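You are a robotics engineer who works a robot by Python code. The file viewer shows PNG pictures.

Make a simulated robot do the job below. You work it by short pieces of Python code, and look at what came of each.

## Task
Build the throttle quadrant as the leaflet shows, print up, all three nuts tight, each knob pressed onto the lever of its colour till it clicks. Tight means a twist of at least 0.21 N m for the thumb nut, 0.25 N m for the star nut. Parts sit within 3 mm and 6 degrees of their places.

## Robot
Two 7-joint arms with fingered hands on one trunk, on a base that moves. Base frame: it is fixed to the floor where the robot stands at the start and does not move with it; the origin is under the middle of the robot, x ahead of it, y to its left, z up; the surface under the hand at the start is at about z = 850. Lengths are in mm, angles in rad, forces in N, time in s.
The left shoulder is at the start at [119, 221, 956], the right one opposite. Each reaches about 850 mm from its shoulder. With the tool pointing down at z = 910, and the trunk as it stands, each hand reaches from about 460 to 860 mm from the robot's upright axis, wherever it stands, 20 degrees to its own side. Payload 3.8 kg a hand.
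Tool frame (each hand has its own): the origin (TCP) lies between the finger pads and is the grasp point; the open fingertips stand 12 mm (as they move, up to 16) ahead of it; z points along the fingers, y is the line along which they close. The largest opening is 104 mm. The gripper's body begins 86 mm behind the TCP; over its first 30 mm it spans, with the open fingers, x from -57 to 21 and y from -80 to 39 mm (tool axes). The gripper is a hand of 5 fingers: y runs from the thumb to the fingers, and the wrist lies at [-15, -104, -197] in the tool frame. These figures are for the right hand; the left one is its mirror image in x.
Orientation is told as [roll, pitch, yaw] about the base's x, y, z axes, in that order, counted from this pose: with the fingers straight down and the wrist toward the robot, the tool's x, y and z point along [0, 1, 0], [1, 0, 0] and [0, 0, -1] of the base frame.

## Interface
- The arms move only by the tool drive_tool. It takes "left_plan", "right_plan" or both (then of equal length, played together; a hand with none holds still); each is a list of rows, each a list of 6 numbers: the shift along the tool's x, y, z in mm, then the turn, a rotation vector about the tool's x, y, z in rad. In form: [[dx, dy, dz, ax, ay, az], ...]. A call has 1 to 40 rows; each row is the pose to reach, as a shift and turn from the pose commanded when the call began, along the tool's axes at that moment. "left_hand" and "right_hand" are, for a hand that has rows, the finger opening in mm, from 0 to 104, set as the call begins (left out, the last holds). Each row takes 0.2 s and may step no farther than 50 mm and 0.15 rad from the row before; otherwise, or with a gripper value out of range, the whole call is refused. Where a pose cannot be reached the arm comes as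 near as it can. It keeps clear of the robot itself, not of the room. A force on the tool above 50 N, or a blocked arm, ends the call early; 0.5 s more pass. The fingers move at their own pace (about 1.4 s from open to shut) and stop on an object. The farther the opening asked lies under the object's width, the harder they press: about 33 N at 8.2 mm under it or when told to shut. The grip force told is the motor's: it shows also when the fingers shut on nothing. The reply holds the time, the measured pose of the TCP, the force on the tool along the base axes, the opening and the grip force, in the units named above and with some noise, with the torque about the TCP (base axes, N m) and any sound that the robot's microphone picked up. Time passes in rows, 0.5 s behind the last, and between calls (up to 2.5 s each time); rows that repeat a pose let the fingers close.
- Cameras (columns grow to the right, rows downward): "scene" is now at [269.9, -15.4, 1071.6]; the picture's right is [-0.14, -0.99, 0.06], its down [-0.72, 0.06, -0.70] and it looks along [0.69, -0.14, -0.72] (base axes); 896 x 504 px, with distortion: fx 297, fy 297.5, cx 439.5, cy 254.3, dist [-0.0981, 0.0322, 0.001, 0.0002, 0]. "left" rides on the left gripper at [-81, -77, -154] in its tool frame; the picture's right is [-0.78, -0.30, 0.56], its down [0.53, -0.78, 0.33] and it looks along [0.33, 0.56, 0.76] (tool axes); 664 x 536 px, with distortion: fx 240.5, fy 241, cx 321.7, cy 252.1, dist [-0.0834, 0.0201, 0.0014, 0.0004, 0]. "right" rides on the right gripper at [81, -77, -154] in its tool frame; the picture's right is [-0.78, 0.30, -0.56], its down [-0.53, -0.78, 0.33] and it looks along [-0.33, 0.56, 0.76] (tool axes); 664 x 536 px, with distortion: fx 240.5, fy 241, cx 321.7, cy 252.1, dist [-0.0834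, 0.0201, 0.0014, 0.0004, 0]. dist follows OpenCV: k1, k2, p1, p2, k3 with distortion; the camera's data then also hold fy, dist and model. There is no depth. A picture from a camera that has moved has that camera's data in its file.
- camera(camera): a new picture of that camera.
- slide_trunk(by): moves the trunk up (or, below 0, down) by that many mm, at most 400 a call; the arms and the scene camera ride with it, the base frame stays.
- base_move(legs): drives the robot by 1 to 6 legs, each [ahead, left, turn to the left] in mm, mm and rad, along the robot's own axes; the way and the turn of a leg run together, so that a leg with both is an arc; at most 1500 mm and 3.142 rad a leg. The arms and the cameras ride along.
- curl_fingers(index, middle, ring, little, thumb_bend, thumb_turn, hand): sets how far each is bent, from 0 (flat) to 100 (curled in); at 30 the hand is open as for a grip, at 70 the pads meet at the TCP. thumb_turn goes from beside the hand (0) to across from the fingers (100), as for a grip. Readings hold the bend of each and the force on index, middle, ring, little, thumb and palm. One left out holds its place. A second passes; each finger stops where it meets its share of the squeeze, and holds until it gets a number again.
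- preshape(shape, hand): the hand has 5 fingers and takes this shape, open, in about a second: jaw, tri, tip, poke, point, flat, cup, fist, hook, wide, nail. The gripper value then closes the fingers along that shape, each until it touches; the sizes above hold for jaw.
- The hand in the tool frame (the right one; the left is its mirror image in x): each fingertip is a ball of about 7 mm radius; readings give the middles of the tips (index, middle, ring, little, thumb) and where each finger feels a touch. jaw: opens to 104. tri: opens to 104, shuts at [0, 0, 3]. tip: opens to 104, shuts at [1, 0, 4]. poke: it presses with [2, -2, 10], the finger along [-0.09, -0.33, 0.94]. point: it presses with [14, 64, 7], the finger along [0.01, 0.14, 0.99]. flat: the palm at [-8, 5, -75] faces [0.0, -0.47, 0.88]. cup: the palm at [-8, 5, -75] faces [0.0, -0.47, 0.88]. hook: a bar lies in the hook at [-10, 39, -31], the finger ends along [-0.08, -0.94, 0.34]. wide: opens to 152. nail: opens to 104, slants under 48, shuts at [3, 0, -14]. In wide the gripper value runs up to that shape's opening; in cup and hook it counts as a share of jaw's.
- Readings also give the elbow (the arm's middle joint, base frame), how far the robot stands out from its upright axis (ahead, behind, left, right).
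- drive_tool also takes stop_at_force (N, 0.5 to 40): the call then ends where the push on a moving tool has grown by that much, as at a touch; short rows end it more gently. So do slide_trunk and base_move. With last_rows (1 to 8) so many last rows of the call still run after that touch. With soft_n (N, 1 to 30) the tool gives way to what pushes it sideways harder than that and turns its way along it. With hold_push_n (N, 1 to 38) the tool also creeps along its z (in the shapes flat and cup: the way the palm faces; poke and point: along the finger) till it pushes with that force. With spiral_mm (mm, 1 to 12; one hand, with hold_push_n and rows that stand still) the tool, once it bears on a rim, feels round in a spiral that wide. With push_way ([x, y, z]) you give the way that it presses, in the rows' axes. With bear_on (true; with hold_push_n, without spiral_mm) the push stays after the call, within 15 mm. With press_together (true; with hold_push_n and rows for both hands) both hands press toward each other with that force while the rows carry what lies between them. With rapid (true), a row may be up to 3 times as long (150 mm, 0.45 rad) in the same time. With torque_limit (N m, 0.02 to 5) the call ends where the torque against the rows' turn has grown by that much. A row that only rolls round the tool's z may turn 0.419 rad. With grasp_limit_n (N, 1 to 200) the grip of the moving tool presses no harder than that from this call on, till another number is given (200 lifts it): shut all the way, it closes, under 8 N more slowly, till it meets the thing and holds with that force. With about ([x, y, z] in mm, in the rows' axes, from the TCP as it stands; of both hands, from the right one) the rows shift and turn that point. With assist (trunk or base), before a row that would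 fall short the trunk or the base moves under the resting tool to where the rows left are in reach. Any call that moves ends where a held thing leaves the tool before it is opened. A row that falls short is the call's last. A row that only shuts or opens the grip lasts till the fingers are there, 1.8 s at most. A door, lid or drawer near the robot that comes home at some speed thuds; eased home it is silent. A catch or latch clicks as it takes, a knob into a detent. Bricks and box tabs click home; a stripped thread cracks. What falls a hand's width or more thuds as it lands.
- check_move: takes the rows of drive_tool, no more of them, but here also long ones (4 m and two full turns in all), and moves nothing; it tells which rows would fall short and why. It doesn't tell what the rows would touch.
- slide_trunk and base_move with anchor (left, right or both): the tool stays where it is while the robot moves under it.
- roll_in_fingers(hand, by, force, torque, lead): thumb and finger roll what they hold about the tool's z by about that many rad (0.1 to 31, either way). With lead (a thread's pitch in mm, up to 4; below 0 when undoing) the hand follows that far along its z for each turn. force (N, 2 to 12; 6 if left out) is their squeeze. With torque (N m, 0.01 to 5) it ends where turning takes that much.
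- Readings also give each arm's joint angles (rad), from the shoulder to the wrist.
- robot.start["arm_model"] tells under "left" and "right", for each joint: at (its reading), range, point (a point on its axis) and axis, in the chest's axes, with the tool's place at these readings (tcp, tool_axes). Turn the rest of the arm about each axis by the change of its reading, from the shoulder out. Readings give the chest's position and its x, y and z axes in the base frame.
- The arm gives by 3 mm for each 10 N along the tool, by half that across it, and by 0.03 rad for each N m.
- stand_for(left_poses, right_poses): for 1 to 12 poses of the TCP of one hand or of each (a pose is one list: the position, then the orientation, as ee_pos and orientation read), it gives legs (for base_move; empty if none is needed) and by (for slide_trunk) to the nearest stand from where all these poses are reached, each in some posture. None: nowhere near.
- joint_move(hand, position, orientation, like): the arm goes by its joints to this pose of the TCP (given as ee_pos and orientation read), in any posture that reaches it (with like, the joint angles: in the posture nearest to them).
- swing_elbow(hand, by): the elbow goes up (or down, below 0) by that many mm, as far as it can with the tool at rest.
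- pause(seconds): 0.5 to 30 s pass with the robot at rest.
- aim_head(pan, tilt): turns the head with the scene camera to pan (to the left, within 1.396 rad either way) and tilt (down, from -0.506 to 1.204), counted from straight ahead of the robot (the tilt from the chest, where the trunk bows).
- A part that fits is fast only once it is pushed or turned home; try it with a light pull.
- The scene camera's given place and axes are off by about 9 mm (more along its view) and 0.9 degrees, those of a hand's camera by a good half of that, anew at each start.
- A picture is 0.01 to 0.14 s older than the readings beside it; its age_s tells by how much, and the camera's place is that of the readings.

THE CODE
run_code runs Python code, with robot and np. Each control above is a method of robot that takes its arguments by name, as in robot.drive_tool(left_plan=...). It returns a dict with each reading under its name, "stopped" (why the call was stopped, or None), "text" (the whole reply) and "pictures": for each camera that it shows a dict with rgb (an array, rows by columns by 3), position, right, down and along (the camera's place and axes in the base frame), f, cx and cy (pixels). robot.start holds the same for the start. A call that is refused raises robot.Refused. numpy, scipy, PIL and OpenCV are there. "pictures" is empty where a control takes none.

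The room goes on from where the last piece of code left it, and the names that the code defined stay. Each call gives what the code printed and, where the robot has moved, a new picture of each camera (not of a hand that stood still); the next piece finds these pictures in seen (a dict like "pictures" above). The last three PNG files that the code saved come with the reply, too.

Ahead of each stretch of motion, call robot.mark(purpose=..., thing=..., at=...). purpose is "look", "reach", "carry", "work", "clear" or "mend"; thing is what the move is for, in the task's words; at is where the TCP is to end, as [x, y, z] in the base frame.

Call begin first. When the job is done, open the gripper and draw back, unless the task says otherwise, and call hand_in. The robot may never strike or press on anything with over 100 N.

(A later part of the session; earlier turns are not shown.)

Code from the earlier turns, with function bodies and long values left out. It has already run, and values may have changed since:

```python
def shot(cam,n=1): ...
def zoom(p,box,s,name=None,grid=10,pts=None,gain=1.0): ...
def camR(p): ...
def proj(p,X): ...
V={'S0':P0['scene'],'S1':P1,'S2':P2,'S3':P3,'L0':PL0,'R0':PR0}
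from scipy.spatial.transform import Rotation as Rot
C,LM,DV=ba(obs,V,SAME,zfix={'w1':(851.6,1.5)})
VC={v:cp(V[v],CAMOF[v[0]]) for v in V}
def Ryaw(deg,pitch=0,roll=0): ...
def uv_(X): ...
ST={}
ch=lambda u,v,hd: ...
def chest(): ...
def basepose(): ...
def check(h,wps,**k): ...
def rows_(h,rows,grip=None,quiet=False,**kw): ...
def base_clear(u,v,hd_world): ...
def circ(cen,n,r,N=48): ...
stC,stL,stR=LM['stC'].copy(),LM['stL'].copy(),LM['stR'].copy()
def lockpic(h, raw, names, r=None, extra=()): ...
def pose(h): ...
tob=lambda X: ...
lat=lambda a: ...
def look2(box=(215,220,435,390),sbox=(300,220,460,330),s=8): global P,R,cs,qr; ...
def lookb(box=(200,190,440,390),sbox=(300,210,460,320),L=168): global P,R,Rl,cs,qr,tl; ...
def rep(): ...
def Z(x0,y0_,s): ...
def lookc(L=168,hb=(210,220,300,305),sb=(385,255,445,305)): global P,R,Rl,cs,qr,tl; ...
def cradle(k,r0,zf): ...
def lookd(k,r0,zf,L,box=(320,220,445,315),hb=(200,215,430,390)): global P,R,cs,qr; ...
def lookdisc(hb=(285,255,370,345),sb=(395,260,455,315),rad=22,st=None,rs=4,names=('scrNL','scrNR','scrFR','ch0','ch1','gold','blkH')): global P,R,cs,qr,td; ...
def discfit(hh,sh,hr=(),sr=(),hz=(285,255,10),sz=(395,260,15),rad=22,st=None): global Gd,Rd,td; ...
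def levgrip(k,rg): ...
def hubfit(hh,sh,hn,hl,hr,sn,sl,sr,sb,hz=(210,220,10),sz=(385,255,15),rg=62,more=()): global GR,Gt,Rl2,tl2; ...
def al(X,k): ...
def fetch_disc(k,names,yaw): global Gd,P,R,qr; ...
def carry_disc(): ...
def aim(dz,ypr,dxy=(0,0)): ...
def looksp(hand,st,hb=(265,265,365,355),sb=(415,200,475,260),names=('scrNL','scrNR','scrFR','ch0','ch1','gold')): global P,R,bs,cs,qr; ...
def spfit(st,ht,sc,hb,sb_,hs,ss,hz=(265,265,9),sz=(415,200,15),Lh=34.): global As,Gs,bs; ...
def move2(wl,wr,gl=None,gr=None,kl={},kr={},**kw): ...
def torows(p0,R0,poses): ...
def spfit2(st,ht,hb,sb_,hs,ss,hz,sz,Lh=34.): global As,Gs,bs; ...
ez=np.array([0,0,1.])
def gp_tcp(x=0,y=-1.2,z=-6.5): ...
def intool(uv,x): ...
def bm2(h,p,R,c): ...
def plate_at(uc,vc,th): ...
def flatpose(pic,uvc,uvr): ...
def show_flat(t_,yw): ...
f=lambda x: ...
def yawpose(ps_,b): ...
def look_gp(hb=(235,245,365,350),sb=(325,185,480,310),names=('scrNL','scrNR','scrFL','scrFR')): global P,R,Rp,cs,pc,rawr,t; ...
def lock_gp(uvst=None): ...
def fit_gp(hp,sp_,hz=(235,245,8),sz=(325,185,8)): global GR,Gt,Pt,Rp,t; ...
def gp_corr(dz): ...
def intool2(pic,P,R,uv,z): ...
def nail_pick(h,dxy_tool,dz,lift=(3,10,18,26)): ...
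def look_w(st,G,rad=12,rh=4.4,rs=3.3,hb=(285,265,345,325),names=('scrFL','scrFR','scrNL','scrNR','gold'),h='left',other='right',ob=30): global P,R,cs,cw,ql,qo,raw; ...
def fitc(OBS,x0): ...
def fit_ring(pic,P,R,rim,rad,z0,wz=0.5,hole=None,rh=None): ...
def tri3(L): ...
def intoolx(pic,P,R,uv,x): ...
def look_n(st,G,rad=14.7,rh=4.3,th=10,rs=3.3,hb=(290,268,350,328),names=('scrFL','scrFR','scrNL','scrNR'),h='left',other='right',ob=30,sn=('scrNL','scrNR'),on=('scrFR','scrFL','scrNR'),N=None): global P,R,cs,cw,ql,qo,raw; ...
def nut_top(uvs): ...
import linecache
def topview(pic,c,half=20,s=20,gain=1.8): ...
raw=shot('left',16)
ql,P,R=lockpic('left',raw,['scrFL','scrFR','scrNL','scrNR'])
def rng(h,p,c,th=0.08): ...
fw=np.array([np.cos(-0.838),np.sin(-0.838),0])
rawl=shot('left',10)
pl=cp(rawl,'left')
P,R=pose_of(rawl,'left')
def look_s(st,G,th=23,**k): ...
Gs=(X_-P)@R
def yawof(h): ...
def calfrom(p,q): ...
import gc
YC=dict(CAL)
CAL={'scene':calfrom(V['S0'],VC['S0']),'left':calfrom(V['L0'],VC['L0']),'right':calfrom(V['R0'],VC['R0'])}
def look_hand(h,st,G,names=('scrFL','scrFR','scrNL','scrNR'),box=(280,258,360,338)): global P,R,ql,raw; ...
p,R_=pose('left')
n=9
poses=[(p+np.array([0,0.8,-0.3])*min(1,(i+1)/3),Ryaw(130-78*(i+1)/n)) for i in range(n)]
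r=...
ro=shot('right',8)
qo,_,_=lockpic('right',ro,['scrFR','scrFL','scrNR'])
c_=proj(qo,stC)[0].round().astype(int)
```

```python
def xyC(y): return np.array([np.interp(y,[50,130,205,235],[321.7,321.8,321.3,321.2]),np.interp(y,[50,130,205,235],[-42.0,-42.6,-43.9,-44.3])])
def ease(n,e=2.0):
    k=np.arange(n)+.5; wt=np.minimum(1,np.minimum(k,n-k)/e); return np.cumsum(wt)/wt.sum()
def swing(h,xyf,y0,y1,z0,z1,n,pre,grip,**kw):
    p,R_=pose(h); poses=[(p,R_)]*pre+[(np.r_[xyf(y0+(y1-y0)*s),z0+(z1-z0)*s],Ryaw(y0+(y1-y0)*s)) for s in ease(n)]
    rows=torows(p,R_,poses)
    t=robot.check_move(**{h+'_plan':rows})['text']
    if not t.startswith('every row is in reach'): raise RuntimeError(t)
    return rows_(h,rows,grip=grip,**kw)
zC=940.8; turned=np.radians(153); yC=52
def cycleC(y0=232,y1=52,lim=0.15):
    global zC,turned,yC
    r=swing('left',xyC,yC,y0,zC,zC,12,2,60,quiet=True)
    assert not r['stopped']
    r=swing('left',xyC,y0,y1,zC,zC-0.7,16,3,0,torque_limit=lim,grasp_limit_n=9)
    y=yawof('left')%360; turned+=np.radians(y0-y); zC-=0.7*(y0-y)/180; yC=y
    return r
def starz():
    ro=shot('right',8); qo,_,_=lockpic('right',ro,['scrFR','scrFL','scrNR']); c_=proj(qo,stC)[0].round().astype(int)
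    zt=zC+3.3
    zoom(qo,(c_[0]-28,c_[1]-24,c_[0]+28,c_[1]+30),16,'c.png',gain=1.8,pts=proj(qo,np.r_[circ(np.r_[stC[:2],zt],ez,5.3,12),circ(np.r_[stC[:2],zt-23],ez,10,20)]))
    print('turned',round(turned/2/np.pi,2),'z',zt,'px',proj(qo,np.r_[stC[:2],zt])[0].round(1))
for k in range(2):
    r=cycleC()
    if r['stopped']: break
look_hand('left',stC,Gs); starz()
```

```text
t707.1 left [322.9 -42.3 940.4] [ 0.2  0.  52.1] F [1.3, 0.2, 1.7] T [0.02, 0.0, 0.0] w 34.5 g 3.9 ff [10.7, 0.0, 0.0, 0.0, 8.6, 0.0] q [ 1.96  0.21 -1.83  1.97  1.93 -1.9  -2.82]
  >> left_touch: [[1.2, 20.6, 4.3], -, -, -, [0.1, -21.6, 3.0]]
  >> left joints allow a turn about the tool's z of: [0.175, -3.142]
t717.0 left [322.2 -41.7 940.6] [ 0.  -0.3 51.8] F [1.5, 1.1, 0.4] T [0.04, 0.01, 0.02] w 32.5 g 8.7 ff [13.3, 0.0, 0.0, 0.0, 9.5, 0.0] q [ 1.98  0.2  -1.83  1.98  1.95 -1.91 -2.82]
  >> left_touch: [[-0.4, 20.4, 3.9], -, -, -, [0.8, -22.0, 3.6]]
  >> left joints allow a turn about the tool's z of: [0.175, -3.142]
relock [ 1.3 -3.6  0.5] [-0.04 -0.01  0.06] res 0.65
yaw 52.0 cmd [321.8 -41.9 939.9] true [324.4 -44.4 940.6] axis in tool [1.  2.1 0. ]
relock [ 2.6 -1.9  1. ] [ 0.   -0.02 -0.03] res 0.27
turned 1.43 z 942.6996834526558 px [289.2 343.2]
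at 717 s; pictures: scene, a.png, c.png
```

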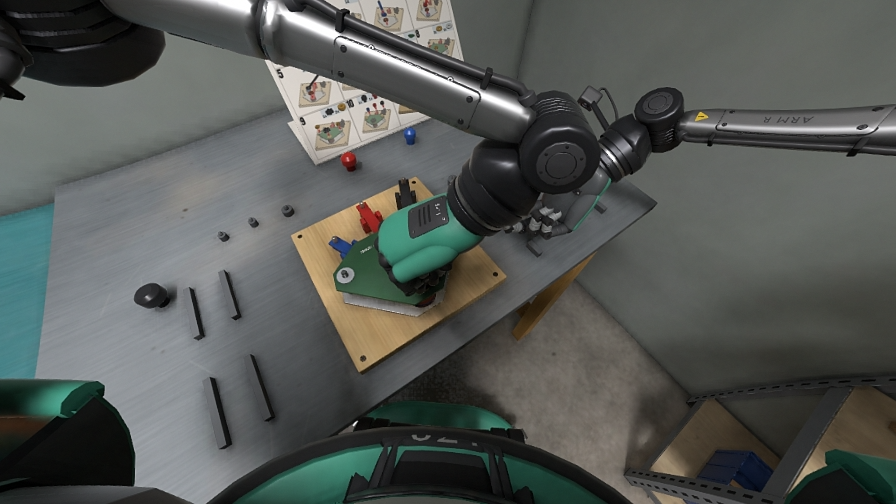

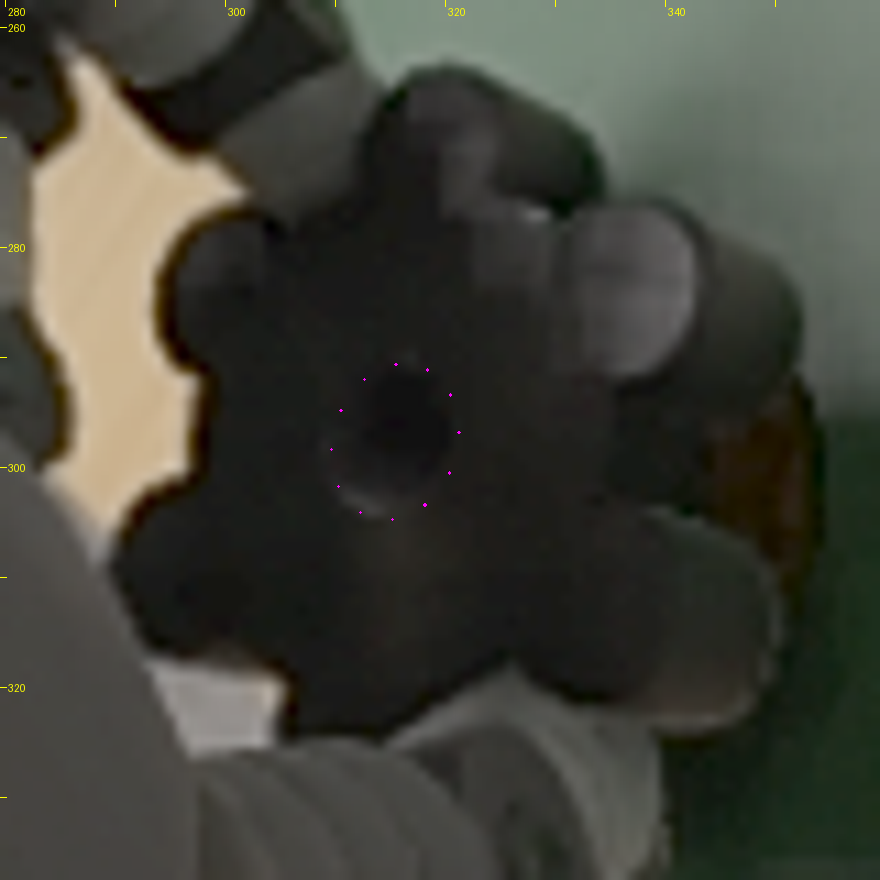

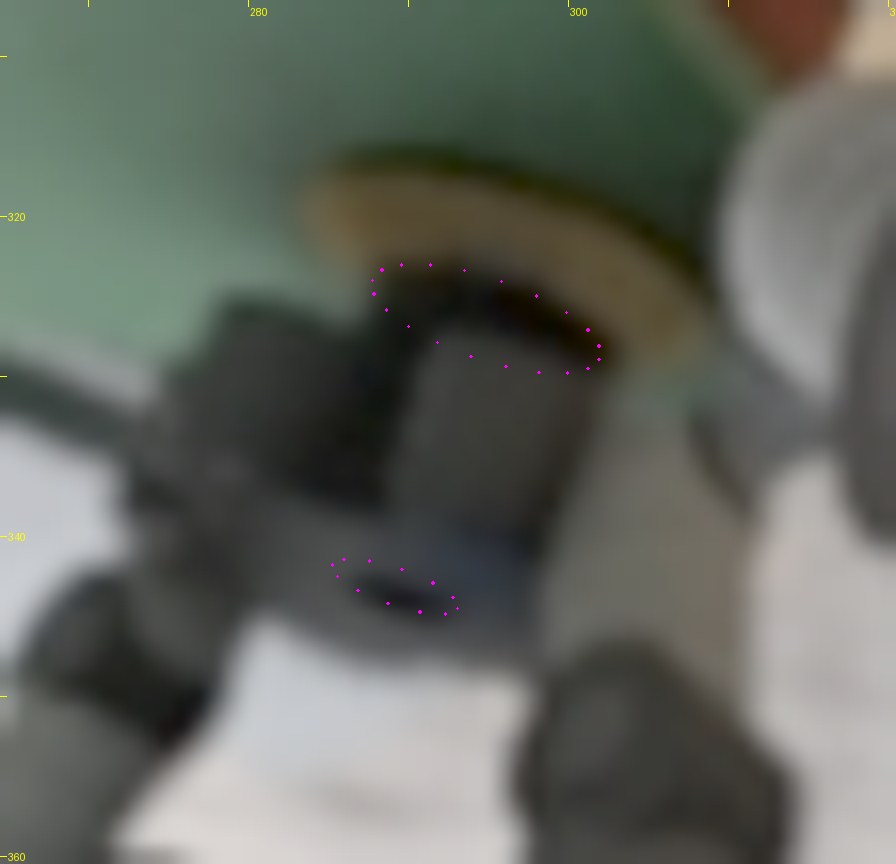

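```python
def cycleC(y0=232,y1=52,lim=0.15,dz=0.8):
    global zC,turned,yC
    r=swing('left',xyC,yC,y0,zC,zC,11,1,62,quiet=True)
    assert not r['stopped']
    r=swing('left',xyC,y0,y1,zC,zC-dz,15,2,0,torque_limit=lim,grasp_limit_n=9)
    y=yawof('left')%360; turned+=np.radians(y0-y); zC-=dz*(y0-y)/180; yC=y
    return r
for k in range(4):
    r=cycleC()
    if r['stopped'] or r['left_wrist_torque'][2]>0.12: break
look_hand('left',stC,Gs); starz()
```

```text
t726.2 left [322.6 -42.1 939.2] [ 0.2  0.  51.9] F [0.3, 0.4, 0.4] T [-0.01, -0.03, 0.01] w 35.7 g 4.6 ff [8.1, 0.1, 0.0, 0.1, 6.0, 0.1] q [ 1.98  0.21 -1.84  1.98  1.94 -1.9  -2.83]
  >> left_touch: [[-0.2, 18.5, 4.2], -, -, -, [1.4, -23.4, 3.2]]
  >> left joints allow a turn about the tool's z of: [0.175, -3.142]
t735.2 left [322.1 -41.8 937. ] [ 0.   0.1 52. ] F [0.9, 1.1, 0.3] T [0.02, 0.01, 0.05] w 33.6 g 4.1 ff [11.8, 0.0, 0.0, 0.0, 9.7, 0.0] q [ 1.95  0.21 -1.84  1.98  1.92 -1.9  -2.82]
  >> left_touch: [[0.2, 19.6, 4.3], -, -, -, [-0.3, -22.3, 3.3]]
  >> left joints allow a turn about the tool's z of: [0.175, -3.142]
t744.2 left [322.  -42.2 935.8] [ 0.1 -0.3 51.9] F [2.0, 1.4, 1.6] T [-0.05, 0.04, 0.02] w 33.8 g 5.8 ff [9.9, 0.0, 0.1, 0.0, 6.3, 0.0] q [ 1.96  0.2  -1.86  1.96  1.92 -1.88 -2.83]
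  >> left_touch: [[-0.4, 19.8, 3.9], -, -, -, [1.9, -23.1, 3.4]]
  >> left joints allow a turn about the tool's z of: [0.175, -3.142]
t752.8 left [322.8 -41.4 936.5] [-0.2  0.2 52. ] F [0.9, 0.9, 1.3] T [0.01, 0.01, 0.01] w 36.1 g 4.2 ff [6.9, 0.0, 0.0, 0.0, 5.3, 0.0] q [ 1.96  0.2  -1.86  1.97  1.92 -1.87 -2.83]
  >> left_touch: [[-0.3, 19.5, 3.7], -, -, -, [-0.7, -23.2, 3.1]]
  >> left joints allow a turn about the tool's z of: [0.175, -3.142]
relock [ 1.9 -3.3 -0.3] [-0.03 -0.01 -0.04] res 0.45
yaw 52.0 cmd [321.9 -41.9 935.9] true [324.5 -44.6 936.4] axis in tool [ 1.2  2.2 -0. ]
relock [ 2.4 -1.9  0.9] [ 0.   -0.02 -0.02] res 0.26
turned 3.43 z 939.4995541154066 px [289.7 340.9]
at 753 s; pictures: scene, left, a.png, c.png
```

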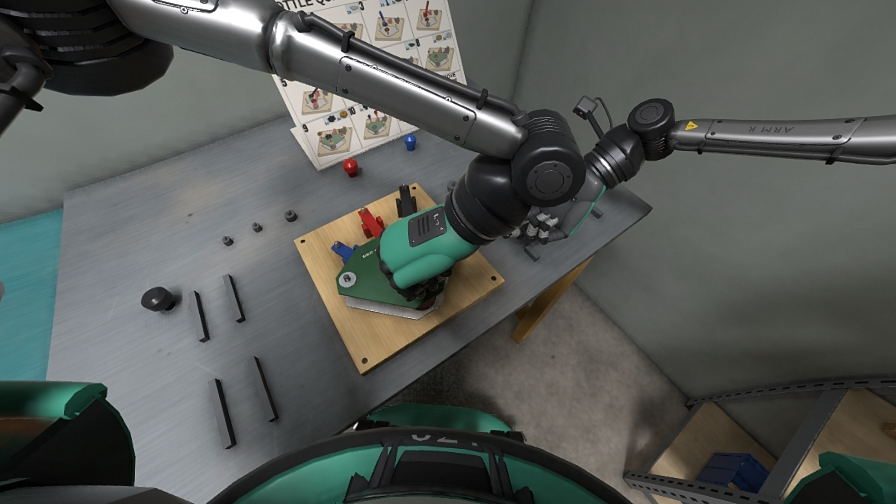

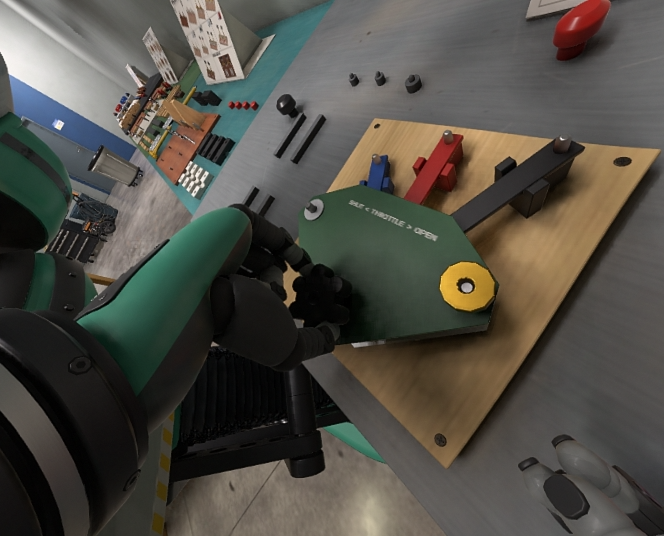

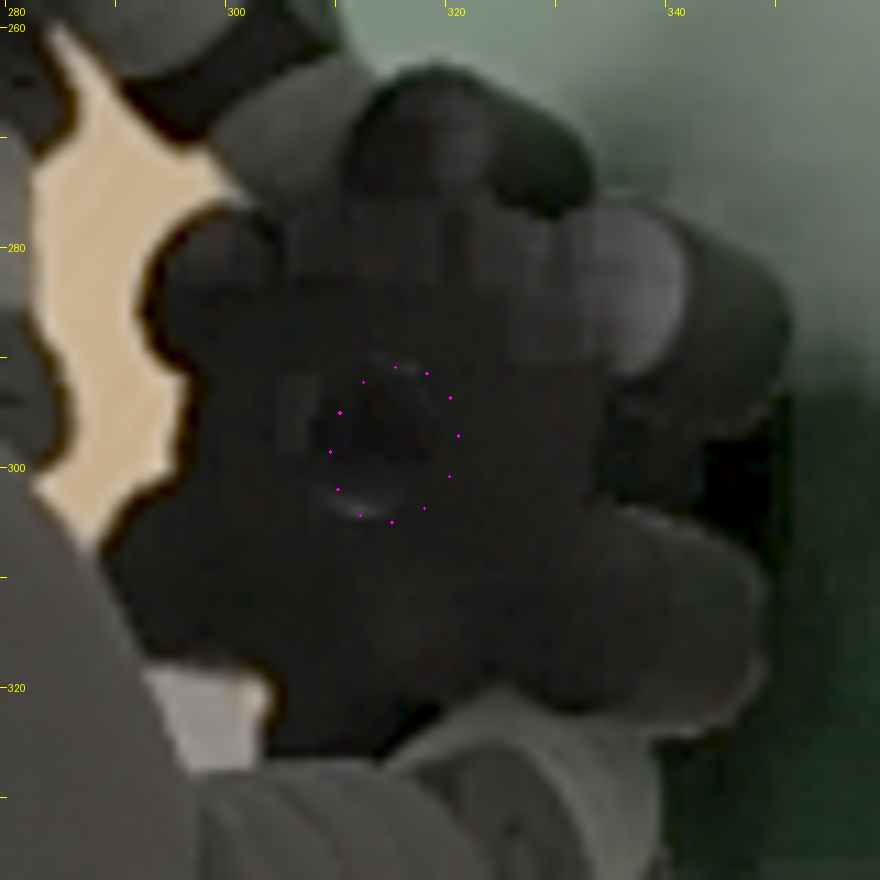

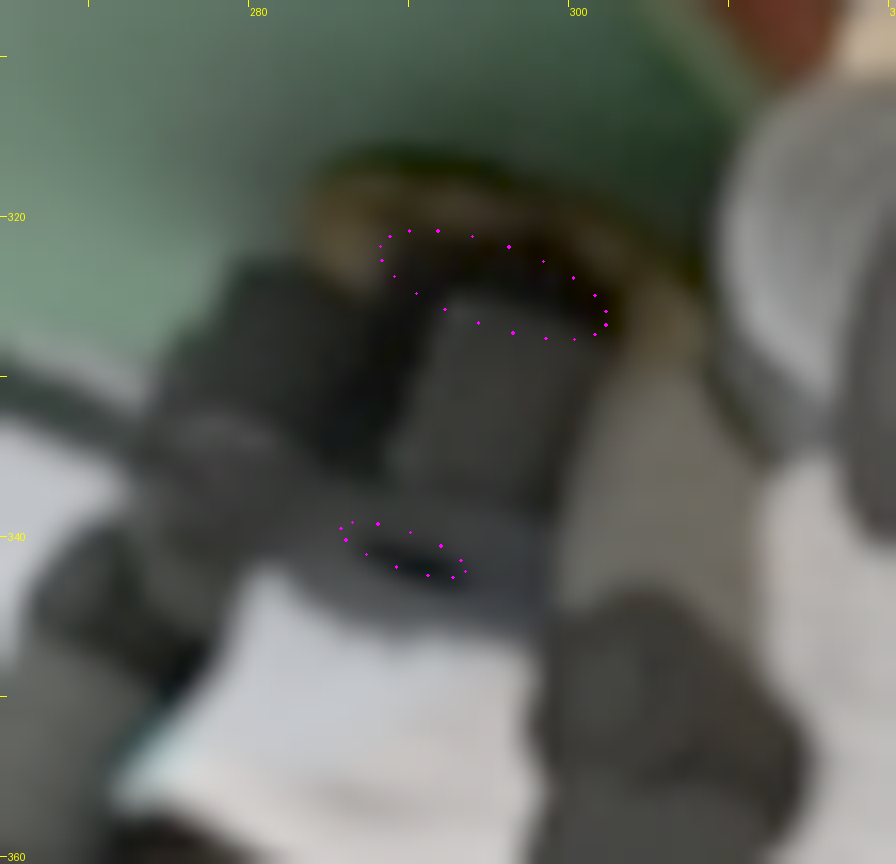

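```python
zC+=0.6
for k in range(4):
    r=cycleC(dz=0.72)
    if r['stopped'] or r['left_wrist_torque'][2]>0.1: break
look_hand('left',stC,Gs); starz()
```

```text
t761.8 left [322.9 -41.1 936. ] [ 0.1  0.  51.9] F [1.2, 0.7, 0.2] T [-0.02, 0.0, 0.03] w 32.8 g 4.3 ff [10.2, 0.0, 0.0, 0.1, 7.5, 0.0] q [ 1.97  0.2  -1.85  1.97  1.93 -1.88 -2.83]
  >> left_touch: [[0.8, 18.7, 3.4], -, -, -, [0.0, -22.8, 3.7]]
  >> left joints allow a turn about the tool's z of: [0.175, -3.142]
t769.6 left [321.4 -43.1 935.9] [  0.2  -0.2 147.3] F [-0.1, 2.1, 0.1] T [-0.05, -0.06, 0.11] w 32.7 g 9.3 ff [11.4, 0.0, 0.0, 0.0, 8.6, 0.0] q [ 1.86  0.58 -1.83  1.91  2.31 -1.41 -1.7 ]
  >> left_touch: [[-0.8, 20.2, 3.9], -, -, -, [2.7, -22.2, 2.8]]
  >> left joints allow a turn about the tool's z of: [1.92, -1.571]
  >> stopped in row 10 (left hand): the torque grew by the amount asked; the commanded pose is now the measured one
relock [ 4.6  1.9 -1.9] [ 0.01 -0.04 -0.02] res 0.69
yaw 147.1 cmd [321.2 -42.8 935.7] true [325.2 -41.4 933.9] axis in tool [ 0.8 -0.3  0. ]
relock [ 2.5 -0.8  2.5] [ 0.02 -0.03 -0.02] res 0.33
turned 4.16 z 939.0398353931514 px [290.3 340.7]
at 770 s; pictures: scene, left, a.png, c.png
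```

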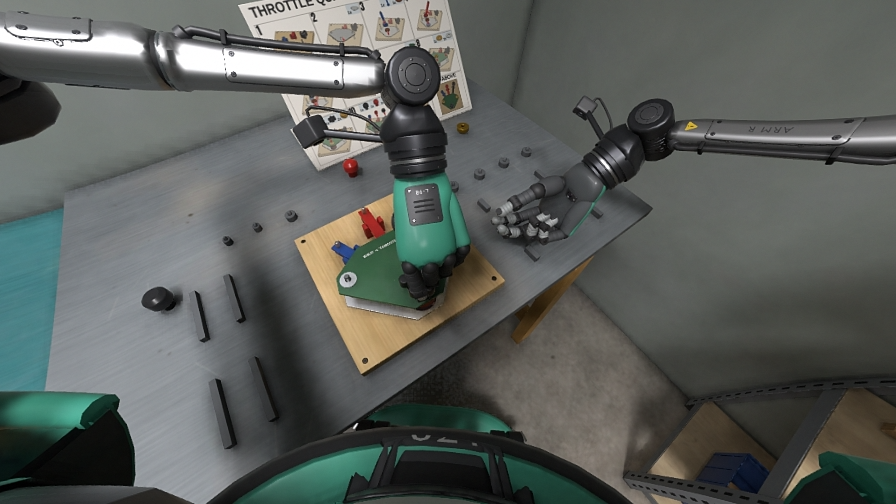

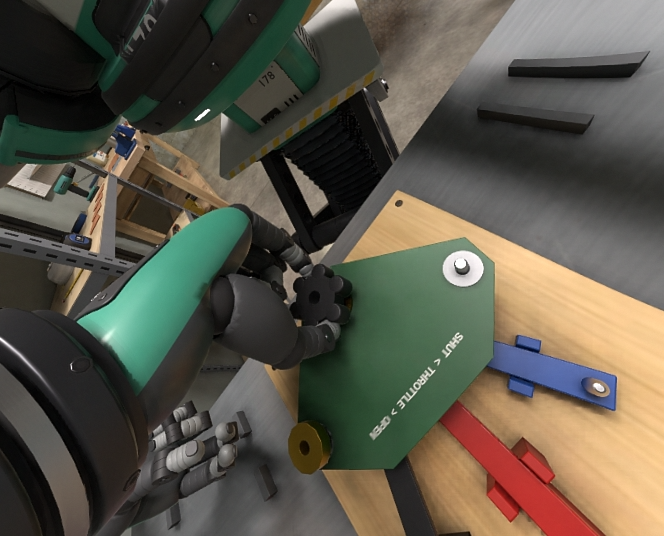

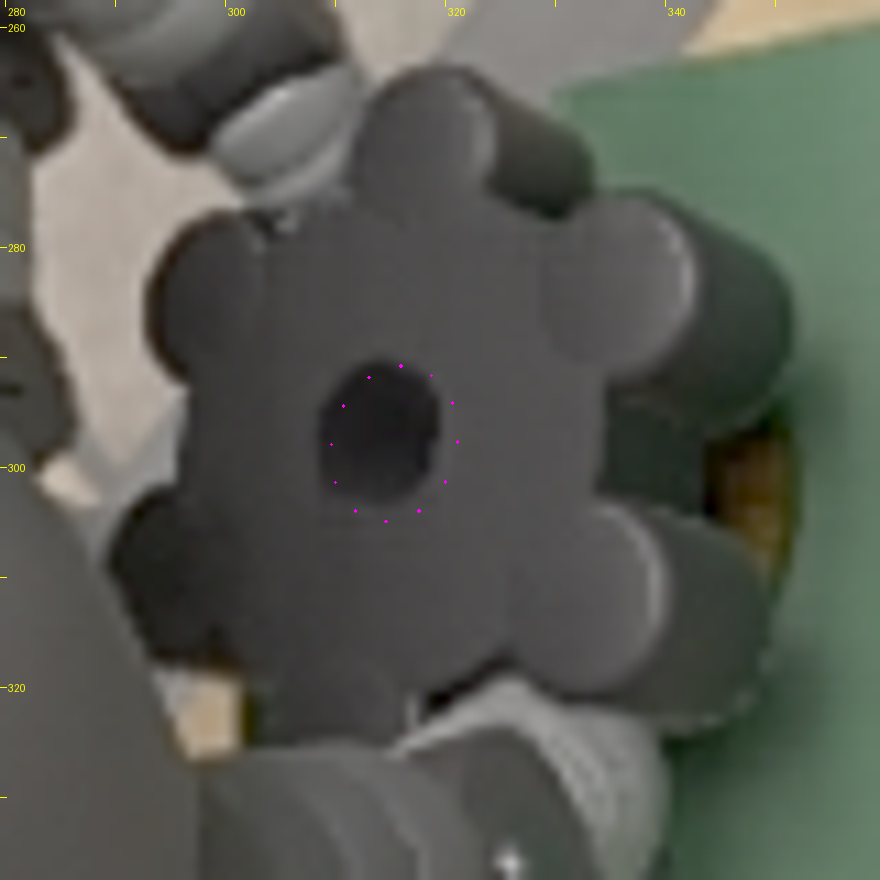

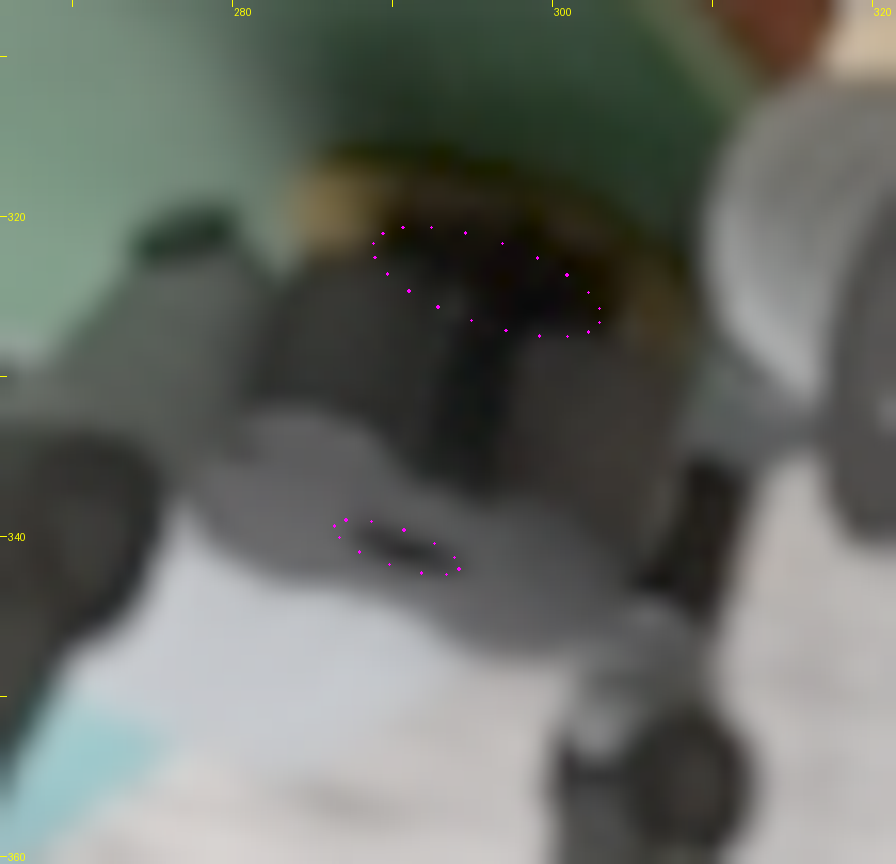

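```python
p,R_=pose('left'); y=yawof('left')%360
poses=[(p,R_)]*2+[(np.r_[xyC(y-3*i)+[0,0.4],p[2]-0.012*i],Ryaw(y-3*i)) for i in range(1,29)]
r=rows_('left',torows(p,R_,poses),grip=0,grasp_limit_n=25,torque_limit=0.22)
print(r['left_fingertips']); look_hand('left',stC,Gs)
```

```text
t774.9 left [319.7 -43.8 935.4] [  0.2   0.2 121.4] F [-3.2, -1.3, -0.6] T [-0.01, 0.08, 0.2] w 28.4 g 25.0 ff [31.6, 0.0, 0.0, 0.0, 28.6, 0.0] q [ 1.86  0.43 -1.82  1.84  2.26 -1.62 -2.  ]
  >> left_touch: [[-2.5, 18.7, 4.5], -, -, -, [-1.8, -21.0, 2.9]]
  >> left joints allow a turn about the tool's z of: [1.396, -1.92]
  >> stopped in row 12 (left hand): the torque grew by the amount asked; the commanded pose is now the measured one
[[-1.2, 21.3, 3.7], [8.2, -1.7, -58.9], [24.9, -5.7, -65.4], [37.0, -5.2, -69.8], [-2.6, -23.6, 2.8]]
relock [ 4.8 -1.4 -0.1] [-0.01 -0.03  0.  ] res 0.47
yaw 121.1 cmd [320.7 -42.4 935.7] true [325.  -44.  934.5] axis in tool [-0.9  1.6 -0. ]
at 775 s; pictures: scene, left, a.png
```

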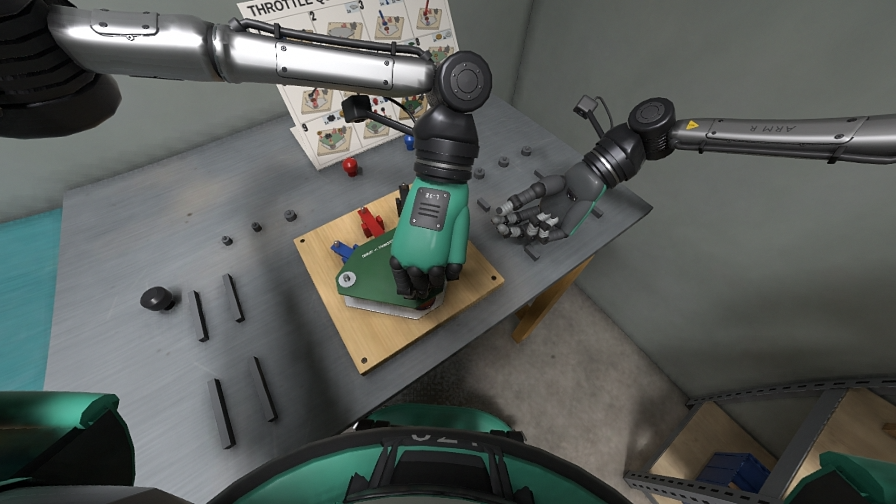

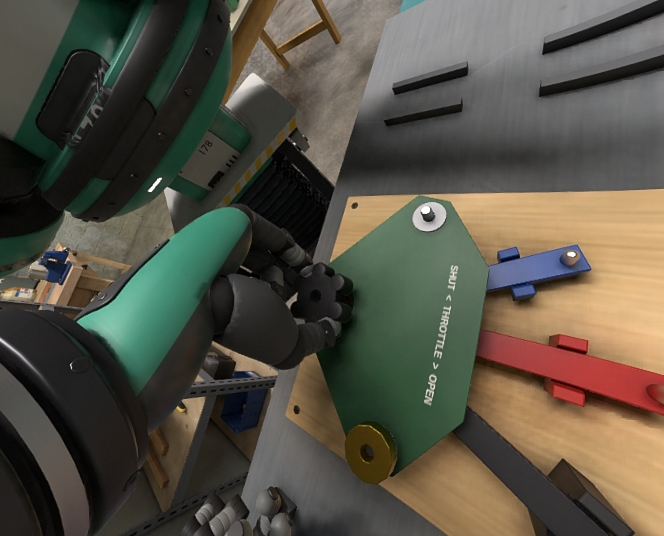

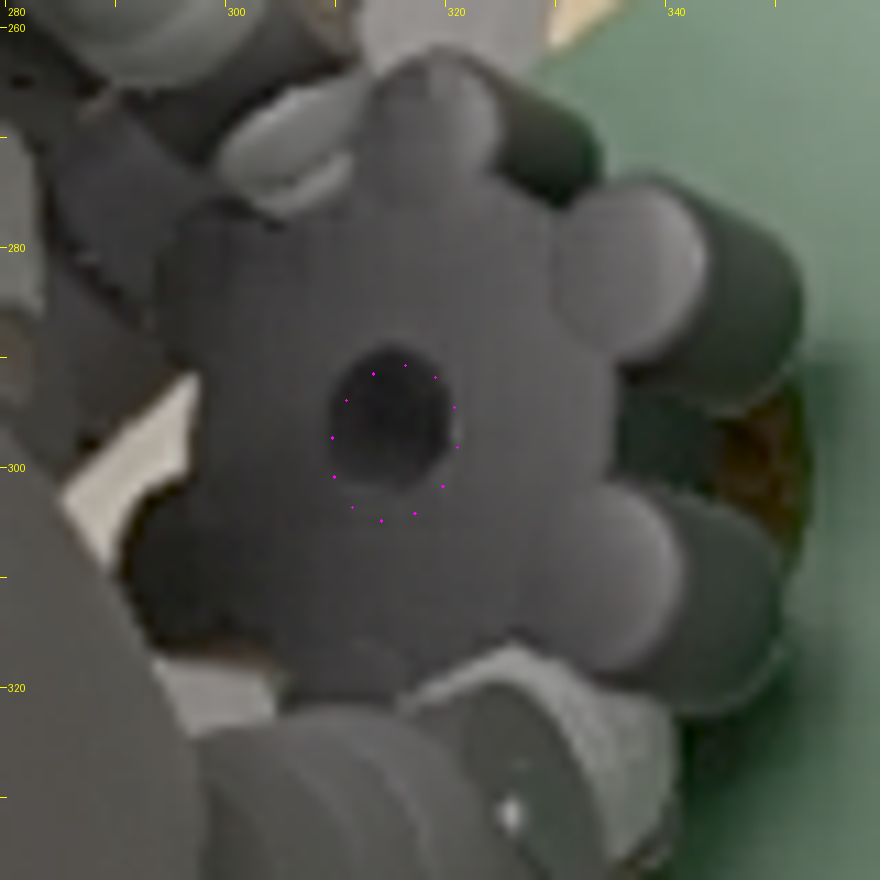

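```python
p,R_=pose('left'); y=yawof('left')%360
poses=[(p+np.array([-0.3,-0.2,0])*min(1,i/2)-[0,0,0.012*i],Ryaw(y-2.5*i)) for i in range(1,19)]
r=rows_('left',torows(p,R_,poses),torque_limit=0.17)
print(r['left_fingertips']); look_hand('left',stC,Gs)
```

```text
t777.8 left [319.8 -43.5 935.4] [  0.1  -0.4 110.1] F [0.2, 0.3, 1.1] T [-0.03, -0.01, 0.31] w 28.4 g 25.0 ff [31.4, 0.1, 0.1, 0.0, 30.7, 0.0] q [ 1.84  0.37 -1.8   1.82  2.22 -1.71 -2.12]
  >> left_touch: [[-1.8, 17.8, 4.7], -, -, -, [-0.1, -21.1, 2.8]]
  >> left joints allow a turn about the tool's z of: [1.222, -2.269]
  >> stopped in row 6 (left hand): the torque grew by the amount asked; the commanded pose is now the measured one
[[-1.2, 21.3, 3.7], [8.2, -1.7, -58.9], [24.9, -5.7, -65.4], [37.0, -5.2, -69.8], [-1.6, -23.8, 2.8]]
relock [ 4.7 -3.1 -0.4] [-0.02 -0.04  0.  ] res 0.31
yaw 109.4 cmd [320.4 -42.7 935.7] true [325.1 -44.  935.1] axis in tool [-0.5  1.8  0. ]
at 778 s; pictures: scene, left, a.png
```

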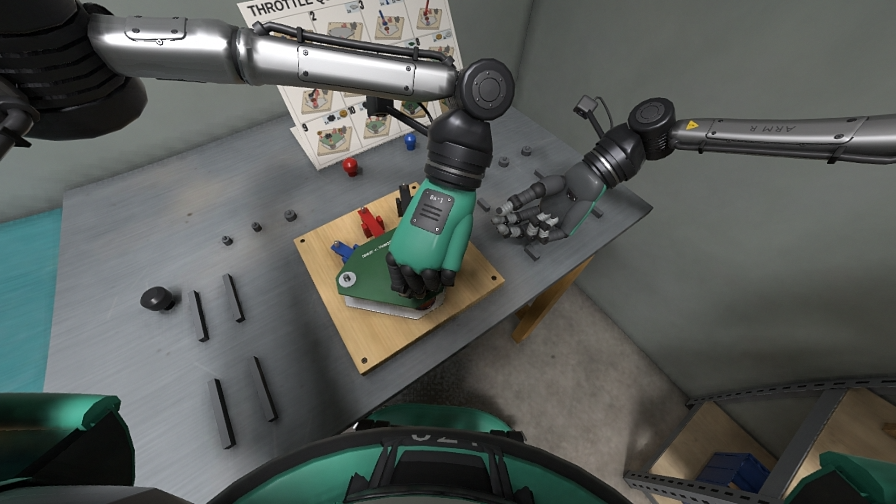

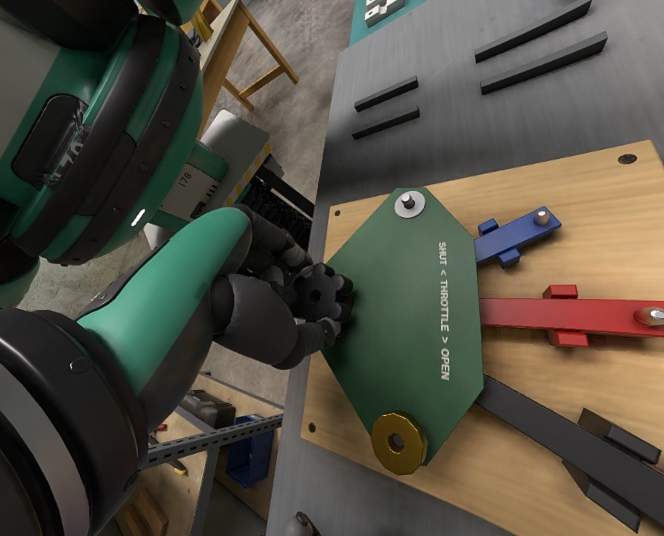

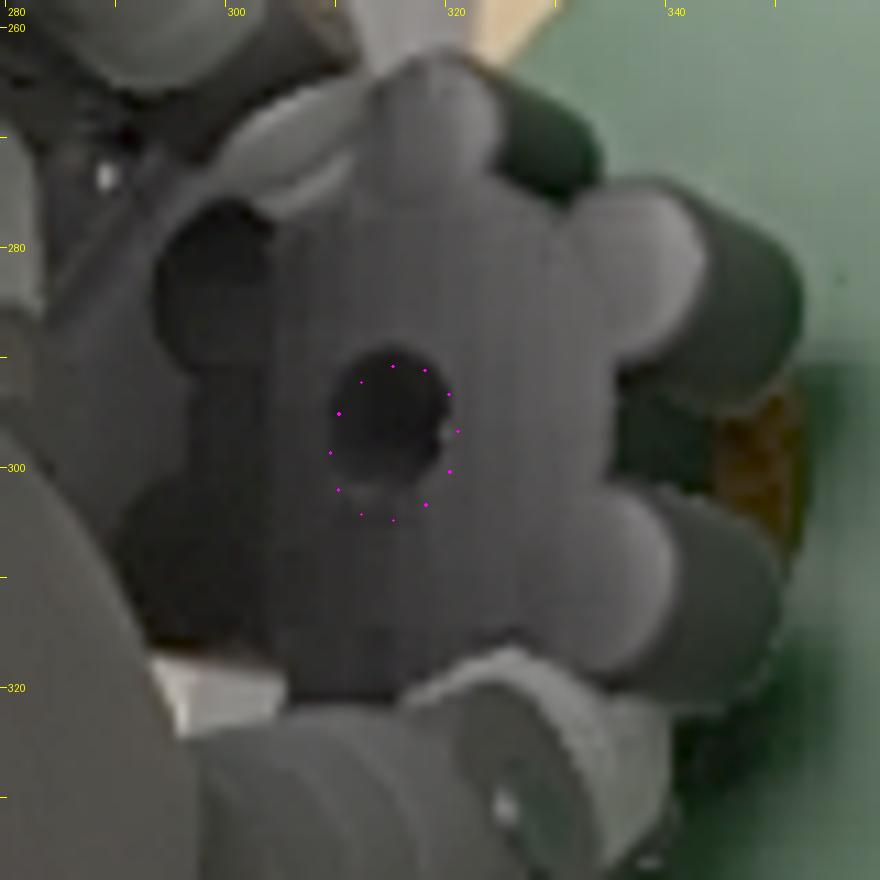

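```python
p,R_=pose('left'); y=yawof('left')%360
r=rows_('left',torows(p,R_,[(p,Ryaw(y-2.5*i)) for i in range(1,4)]))
c=chest(); print(c[0], ST['trunk travel left (down, up)'])
tn=LM['tn1']
for nm,pt in(('tn1',tn),('bluK',LM['bluK']),('redK',LM['redK']),('blkK',LM['blkK'])):
    print(nm,'R',{y:bm2('right',pt,Ryaw(y),c) for y in range(-75,60,15)})
    print(nm,'L',{y:bm2('left',pt,Ryaw(y),c) for y in range(-210,30,15)})
pr,Rr=pose('right'); print(pr,Rr.round(2))
for y in(-40,-25,-10):
    check('right',[(pr+[30,-50,30],None),([470,-350,960],Ryaw(y)),(tn+[0,0,25],Ryaw(y)),(tn,Ryaw(y))],v=45)
```

```text
t778.7 left [319.8 -43.4 935.4] [  0.   -0.1 102.8] F [-1.2, 0.5, 0.3] T [0.0, 0.04, 0.48] w 28.5 g 25.4 ff [33.7, 0.0, 0.1, 0.1, 31.5, 0.0] q [ 1.84  0.35 -1.8   1.82  2.18 -1.76 -2.2 ]
  >> left_touch: [[-2.1, 18.0, 4.2], -, -, -, [-0.1, -20.6, 2.8]]
  >> left joints allow a turn about the tool's z of: [1.047, -2.443]
[  85.6  158.3 1165.8] [-238.0, 218.0]
tn1 R {-75: -1.0, -60: -1.0, -45: -1.0, -30: -1.0, -15: -1.0, 0: -1.0, 15: -1.0, 30: -1.0, 45: -1.0}
tn1 L {-210: -1.0, -195: -1.0, -180: -1.0, -165: -1.0, -150: -1.0, -135: -1.0, -120: -1.0, -105: -1.0, -90: -1.0, -75: -1.0, -60: -1.0, -45: -1.0, -30: -1.0, -15: -1.0, 0: -1.0, 15: -1.0}
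bluK R {-75: -1.0, -60: -1.0, -45: -1.0, -30: -1.0, -15: -1.0, 0: -1.0, 15: -1.0, 30: -1.0, 45: -1.0}
bluK L {-210: -1.0, -195: -1.0, -180: -1.0, -165: -1.0, -150: -1.0, -135: -1.0, -120: -1.0, -105: 0.59, -90: 0.82, -75: 0.86, -60: 0.85, -45: 0.81, -30: 0.74, -15: 0.63, 0: 0.49, 15: -1.0}
redK R {-75: -1.0, -60: -1.0, -45: -1.0, -30: 0.0, -15: 0.07, 0: 0.07, 15: -1.0, 30: -1.0, 45: -1.0}
redK L {-210: -1.0, -195: -1.0, -180: -1.0, -165: -1.0, -150: 0.56, -135: 0.71, -120: 0.89, -105: 1.06, -90: 1.03, -75: 0.92, -60: 0.85, -45: 0.81, -30: 0.82, -15: 0.7, 0: 0.59, 15: 0.5}
blkK R {-75: -1.0, -60: -1.0, -45: -1.0, -30: -1.0, -15: -1.0, 0: -1.0, 15: -1.0, 30: -1.0, 45: -1.0}
blkK L {-210: 0.15, -195: 0.21, -180: 0.36, -165: 0.52, -150: 0.58, -135: 0.65, -120: 0.56, -105: 0.48, -90: 0.4, -75: 0.32, -60: 0.22, -45: 0.13, -30: 0.05, -15: -1.0, 0: -1.0, 15: -1.0}
[ 306.64 -193.29  944.35] [[ 0.92 -0.03  0.4 ]
 [-0.4  -0.06  0.91]
 [ 0.   -1.   -0.07]]
22 rows: right hand would fall short: row 20, 21, 22 (row 20: the arm is stretched; short by 7.0 mm and 0.0 rad; the last pose is in reach with the trunk moved by -200.0 mm; with assist the robot looks for a place from which the rows are in reach)
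right fingertips at the last pose, as now bent (base frame): [[605.0, -411.0, 862.0], [594.0, -424.0, 862.0], [567.0, -423.0, 922.0], [558.0, -432.0, 927.0], [577.0, -398.0, 863.0]]
24 rows: right hand would fall short: row 22, 23, 24 (row 22: joint 7 at its end (1 is at the shoulder); short by 22.0 mm and 0.0 rad; the last pose is in reach with the trunk moved by -100.0 mm; with assist the robot looks for a place from which the rows are in reach)
right fingertips at the last pose, as now bent (base frame): [[604.0, -407.0, 862.0], [597.0, -422.0, 862.0], [571.0, -429.0, 922.0], [565.0, -439.0, 927.0], [575.0, -402.0, 863.0]]
25 rows: right hand would fall short: row 21, 22, 23, 24, 25 (row 21: joint 7 at its end (1 is at the shoulder); short by 31.0 mm and 0.035 rad; the last pose is in reach with the trunk moved by -100.0 mm; with assist the robot looks for a place from which the rows are in reach)
right fingertips at the last pose, as now bent (base frame): [[603.0, -402.0, 862.0], [600.0, -419.0, 862.0], [577.0, -432.0, 922.0], [574.0, -444.0, 927.0], [573.0, -405.0, 863.0]]
at 779 s; pictures: scene, left
```

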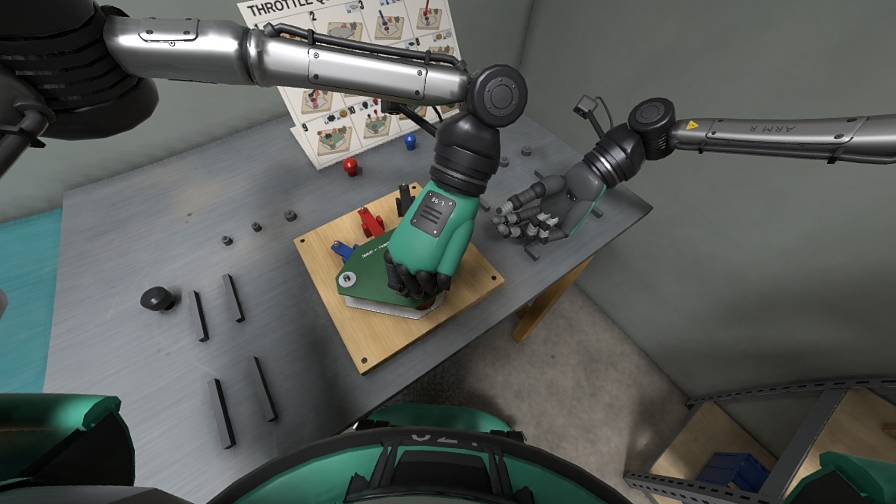

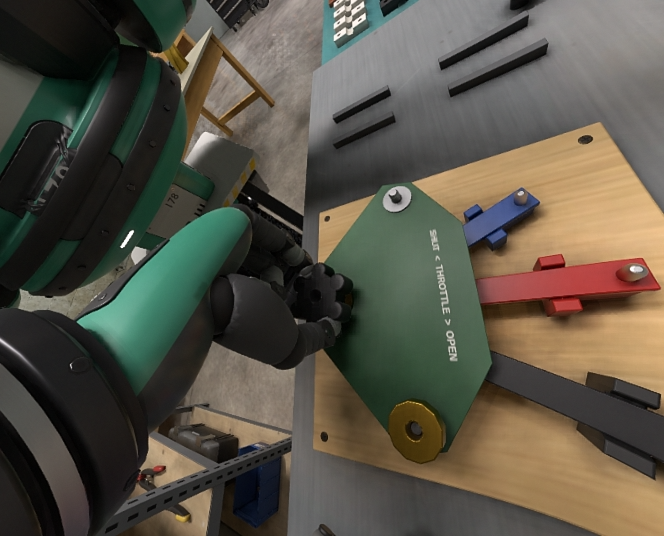

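```python
p,R_=pose('left')
def wp_tn1(y,pitch=0): return [(p+[0,0,30],R_),([400,-40,985],Ryaw(160)),([520,-70,985],Ryaw(-140)),([560,-250,960],Ryaw(y,pitch)),(tn+[-4,8,25],Ryaw(y,pitch)),(tn+[0,0,-1],Ryaw(y,pitch))]
for y,pt in((-65,0),(-55,0),(-65,-5),(-65,5)):
    print(y,pt,Ryaw(y,pt)[:,2].round(2)); check('left',wp_tn1(y,pt),v=45,w=0.145)
c=chest()
for fwd in(20,40,60):
    cc=(c[0]+fw*fwd,c[1]); print(fwd,{y:bm2('left',tn,Ryaw(y),cc) for y in range(-95,-30,10)}, rng('left',stL+[0,0,6],cc))
print(uv_(np.r_[basepose()[0],0]),np.degrees(basepose()[1]))
for du,dv,hd in((0,0,-48),(30,-25,-48),(0,-60,-48),(0,-100,-48),(-30,-100,-48),(-60,-150,-48),(-30,-60,-55),(-60,-120,-55),(-90,-200,-40),(-40,-160,-40)):
    cc=ch(52+du,174+dv,hd); print((du,dv,hd),round(base_clear(52+du,174+dv,hd)),'tn1',max(bm2('left',tn,Ryaw(y),cc) for y in range(-85,-30,10)),'blk',max(bm2('left',LM['blkK'],Ryaw(y),cc) for y in range(-180,0,30)),rng('left',stL+[0,0,6],cc))
```

```text
-65 0 [ 0.  0. -1.]
31 rows: left hand would fall short: row 29, 30, 31 (row 29: the arm is stretched; short by 4.0 mm and 0.0 rad; the last pose is in reach with the trunk moved by -100.0 mm; with assist the robot looks for a place from which the rows are in reach)
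left fingertips at the last pose, as now bent (base frame): [[596.0, -428.0, 861.0], [594.0, -404.0, 924.0], [608.0, -394.0, 930.0], [619.0, -389.0, 935.0], [576.0, -388.0, 862.0]]
-55 0 [ 0.  0. -1.]
32 rows: left hand would fall short: row 30, 31, 32 (row 30: the arm is stretched; short by 4.0 mm and 0.0 rad; the last pose is in reach with the trunk moved by -100.0 mm; with assist the robot looks for a place from which the rows are in reach)
left fingertips at the last pose, as now bent (base frame): [[599.0, -427.0, 861.0], [593.0, -403.0, 924.0], [605.0, -391.0, 930.0], [615.0, -384.0, 935.0], [572.0, -390.0, 862.0]]
-65 -5 [ 0.04 -0.08 -1.  ]
31 rows: left hand would fall short: row 30, 31 (row 30: the arm is stretched; short by 15.0 mm and 0.0 rad; the last pose is in reach with the trunk moved by -150.0 mm; with assist the robot looks for a place from which the rows are in reach)
left fingertips at the last pose, as now bent (base frame): [[596.0, -429.0, 863.0], [592.0, -399.0, 923.0], [606.0, -389.0, 929.0], [616.0, -383.0, 934.0], [576.0, -388.0, 860.0]]
-65 5 [-0.04  0.08 -1.  ]
31 rows: left hand would fall short: row 29, 30, 31 (row 29: the arm is stretched; short by 23.0 mm and 0.0 rad; the last pose is in reach with the trunk moved by -150.0 mm; with assist the robot looks for a place from which the rows are in reach)
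left fingertips at the last pose, as now bent (base frame): [[595.0, -428.0, 859.0], [596.0, -408.0, 924.0], [611.0, -399.0, 930.0], [622.0, -394.0, 935.0], [576.0, -388.0, 864.0]]
20 {-95: -1.0, -85: -1.0, -75: -1.0, -65: -1.0, -55: -1.0, -45: -1.0, -35: -1.0} ######+.............+####
40 {-95: -1.0, -85: -1.0, -75: 0.22, -65: 0.33, -55: 0.31, -45: 0.23, -35: -1.0} #####+.............+#####
60 {-95: 0.27, -85: 0.46, -75: 0.49, -65: 0.49, -55: 0.46, -45: 0.41, -35: 0.33} ####+...............+####
[ 51.98 174.44] -48.0885913008443
(0, 0, -48) 83 tn1 -1.0 blk 0.58 #######+............+####
(30, -25, -48) 98 tn1 0.31 blk 0.57 #####+.............+#####
(0, -60, -48) 140 tn1 0.5 blk 0.54 #####++.............++###
(0, -100, -48) 178 tn1 0.72 blk 0.49 ####++................++#
(-30, -100, -48) 187 tn1 0.65 blk 0.55 ######++.............+###
(-60, -150, -48) 238 tn1 0.82 blk 0.5 +++####++.............+++
(-30, -60, -55) 162 tn1 0.71 blk 0.49 #####++..............+###
(-60, -120, -55) 229 tn1 0.94 blk 0.48 ++.###++..............+++
(-90, -200, -40) 216 tn1 0.65 blk 0.6 ++###.####+............++
(-40, -160, -40) 203 tn1 0.62 blk 0.59 #######++.............+##
at 779 s; pictures: scene
```

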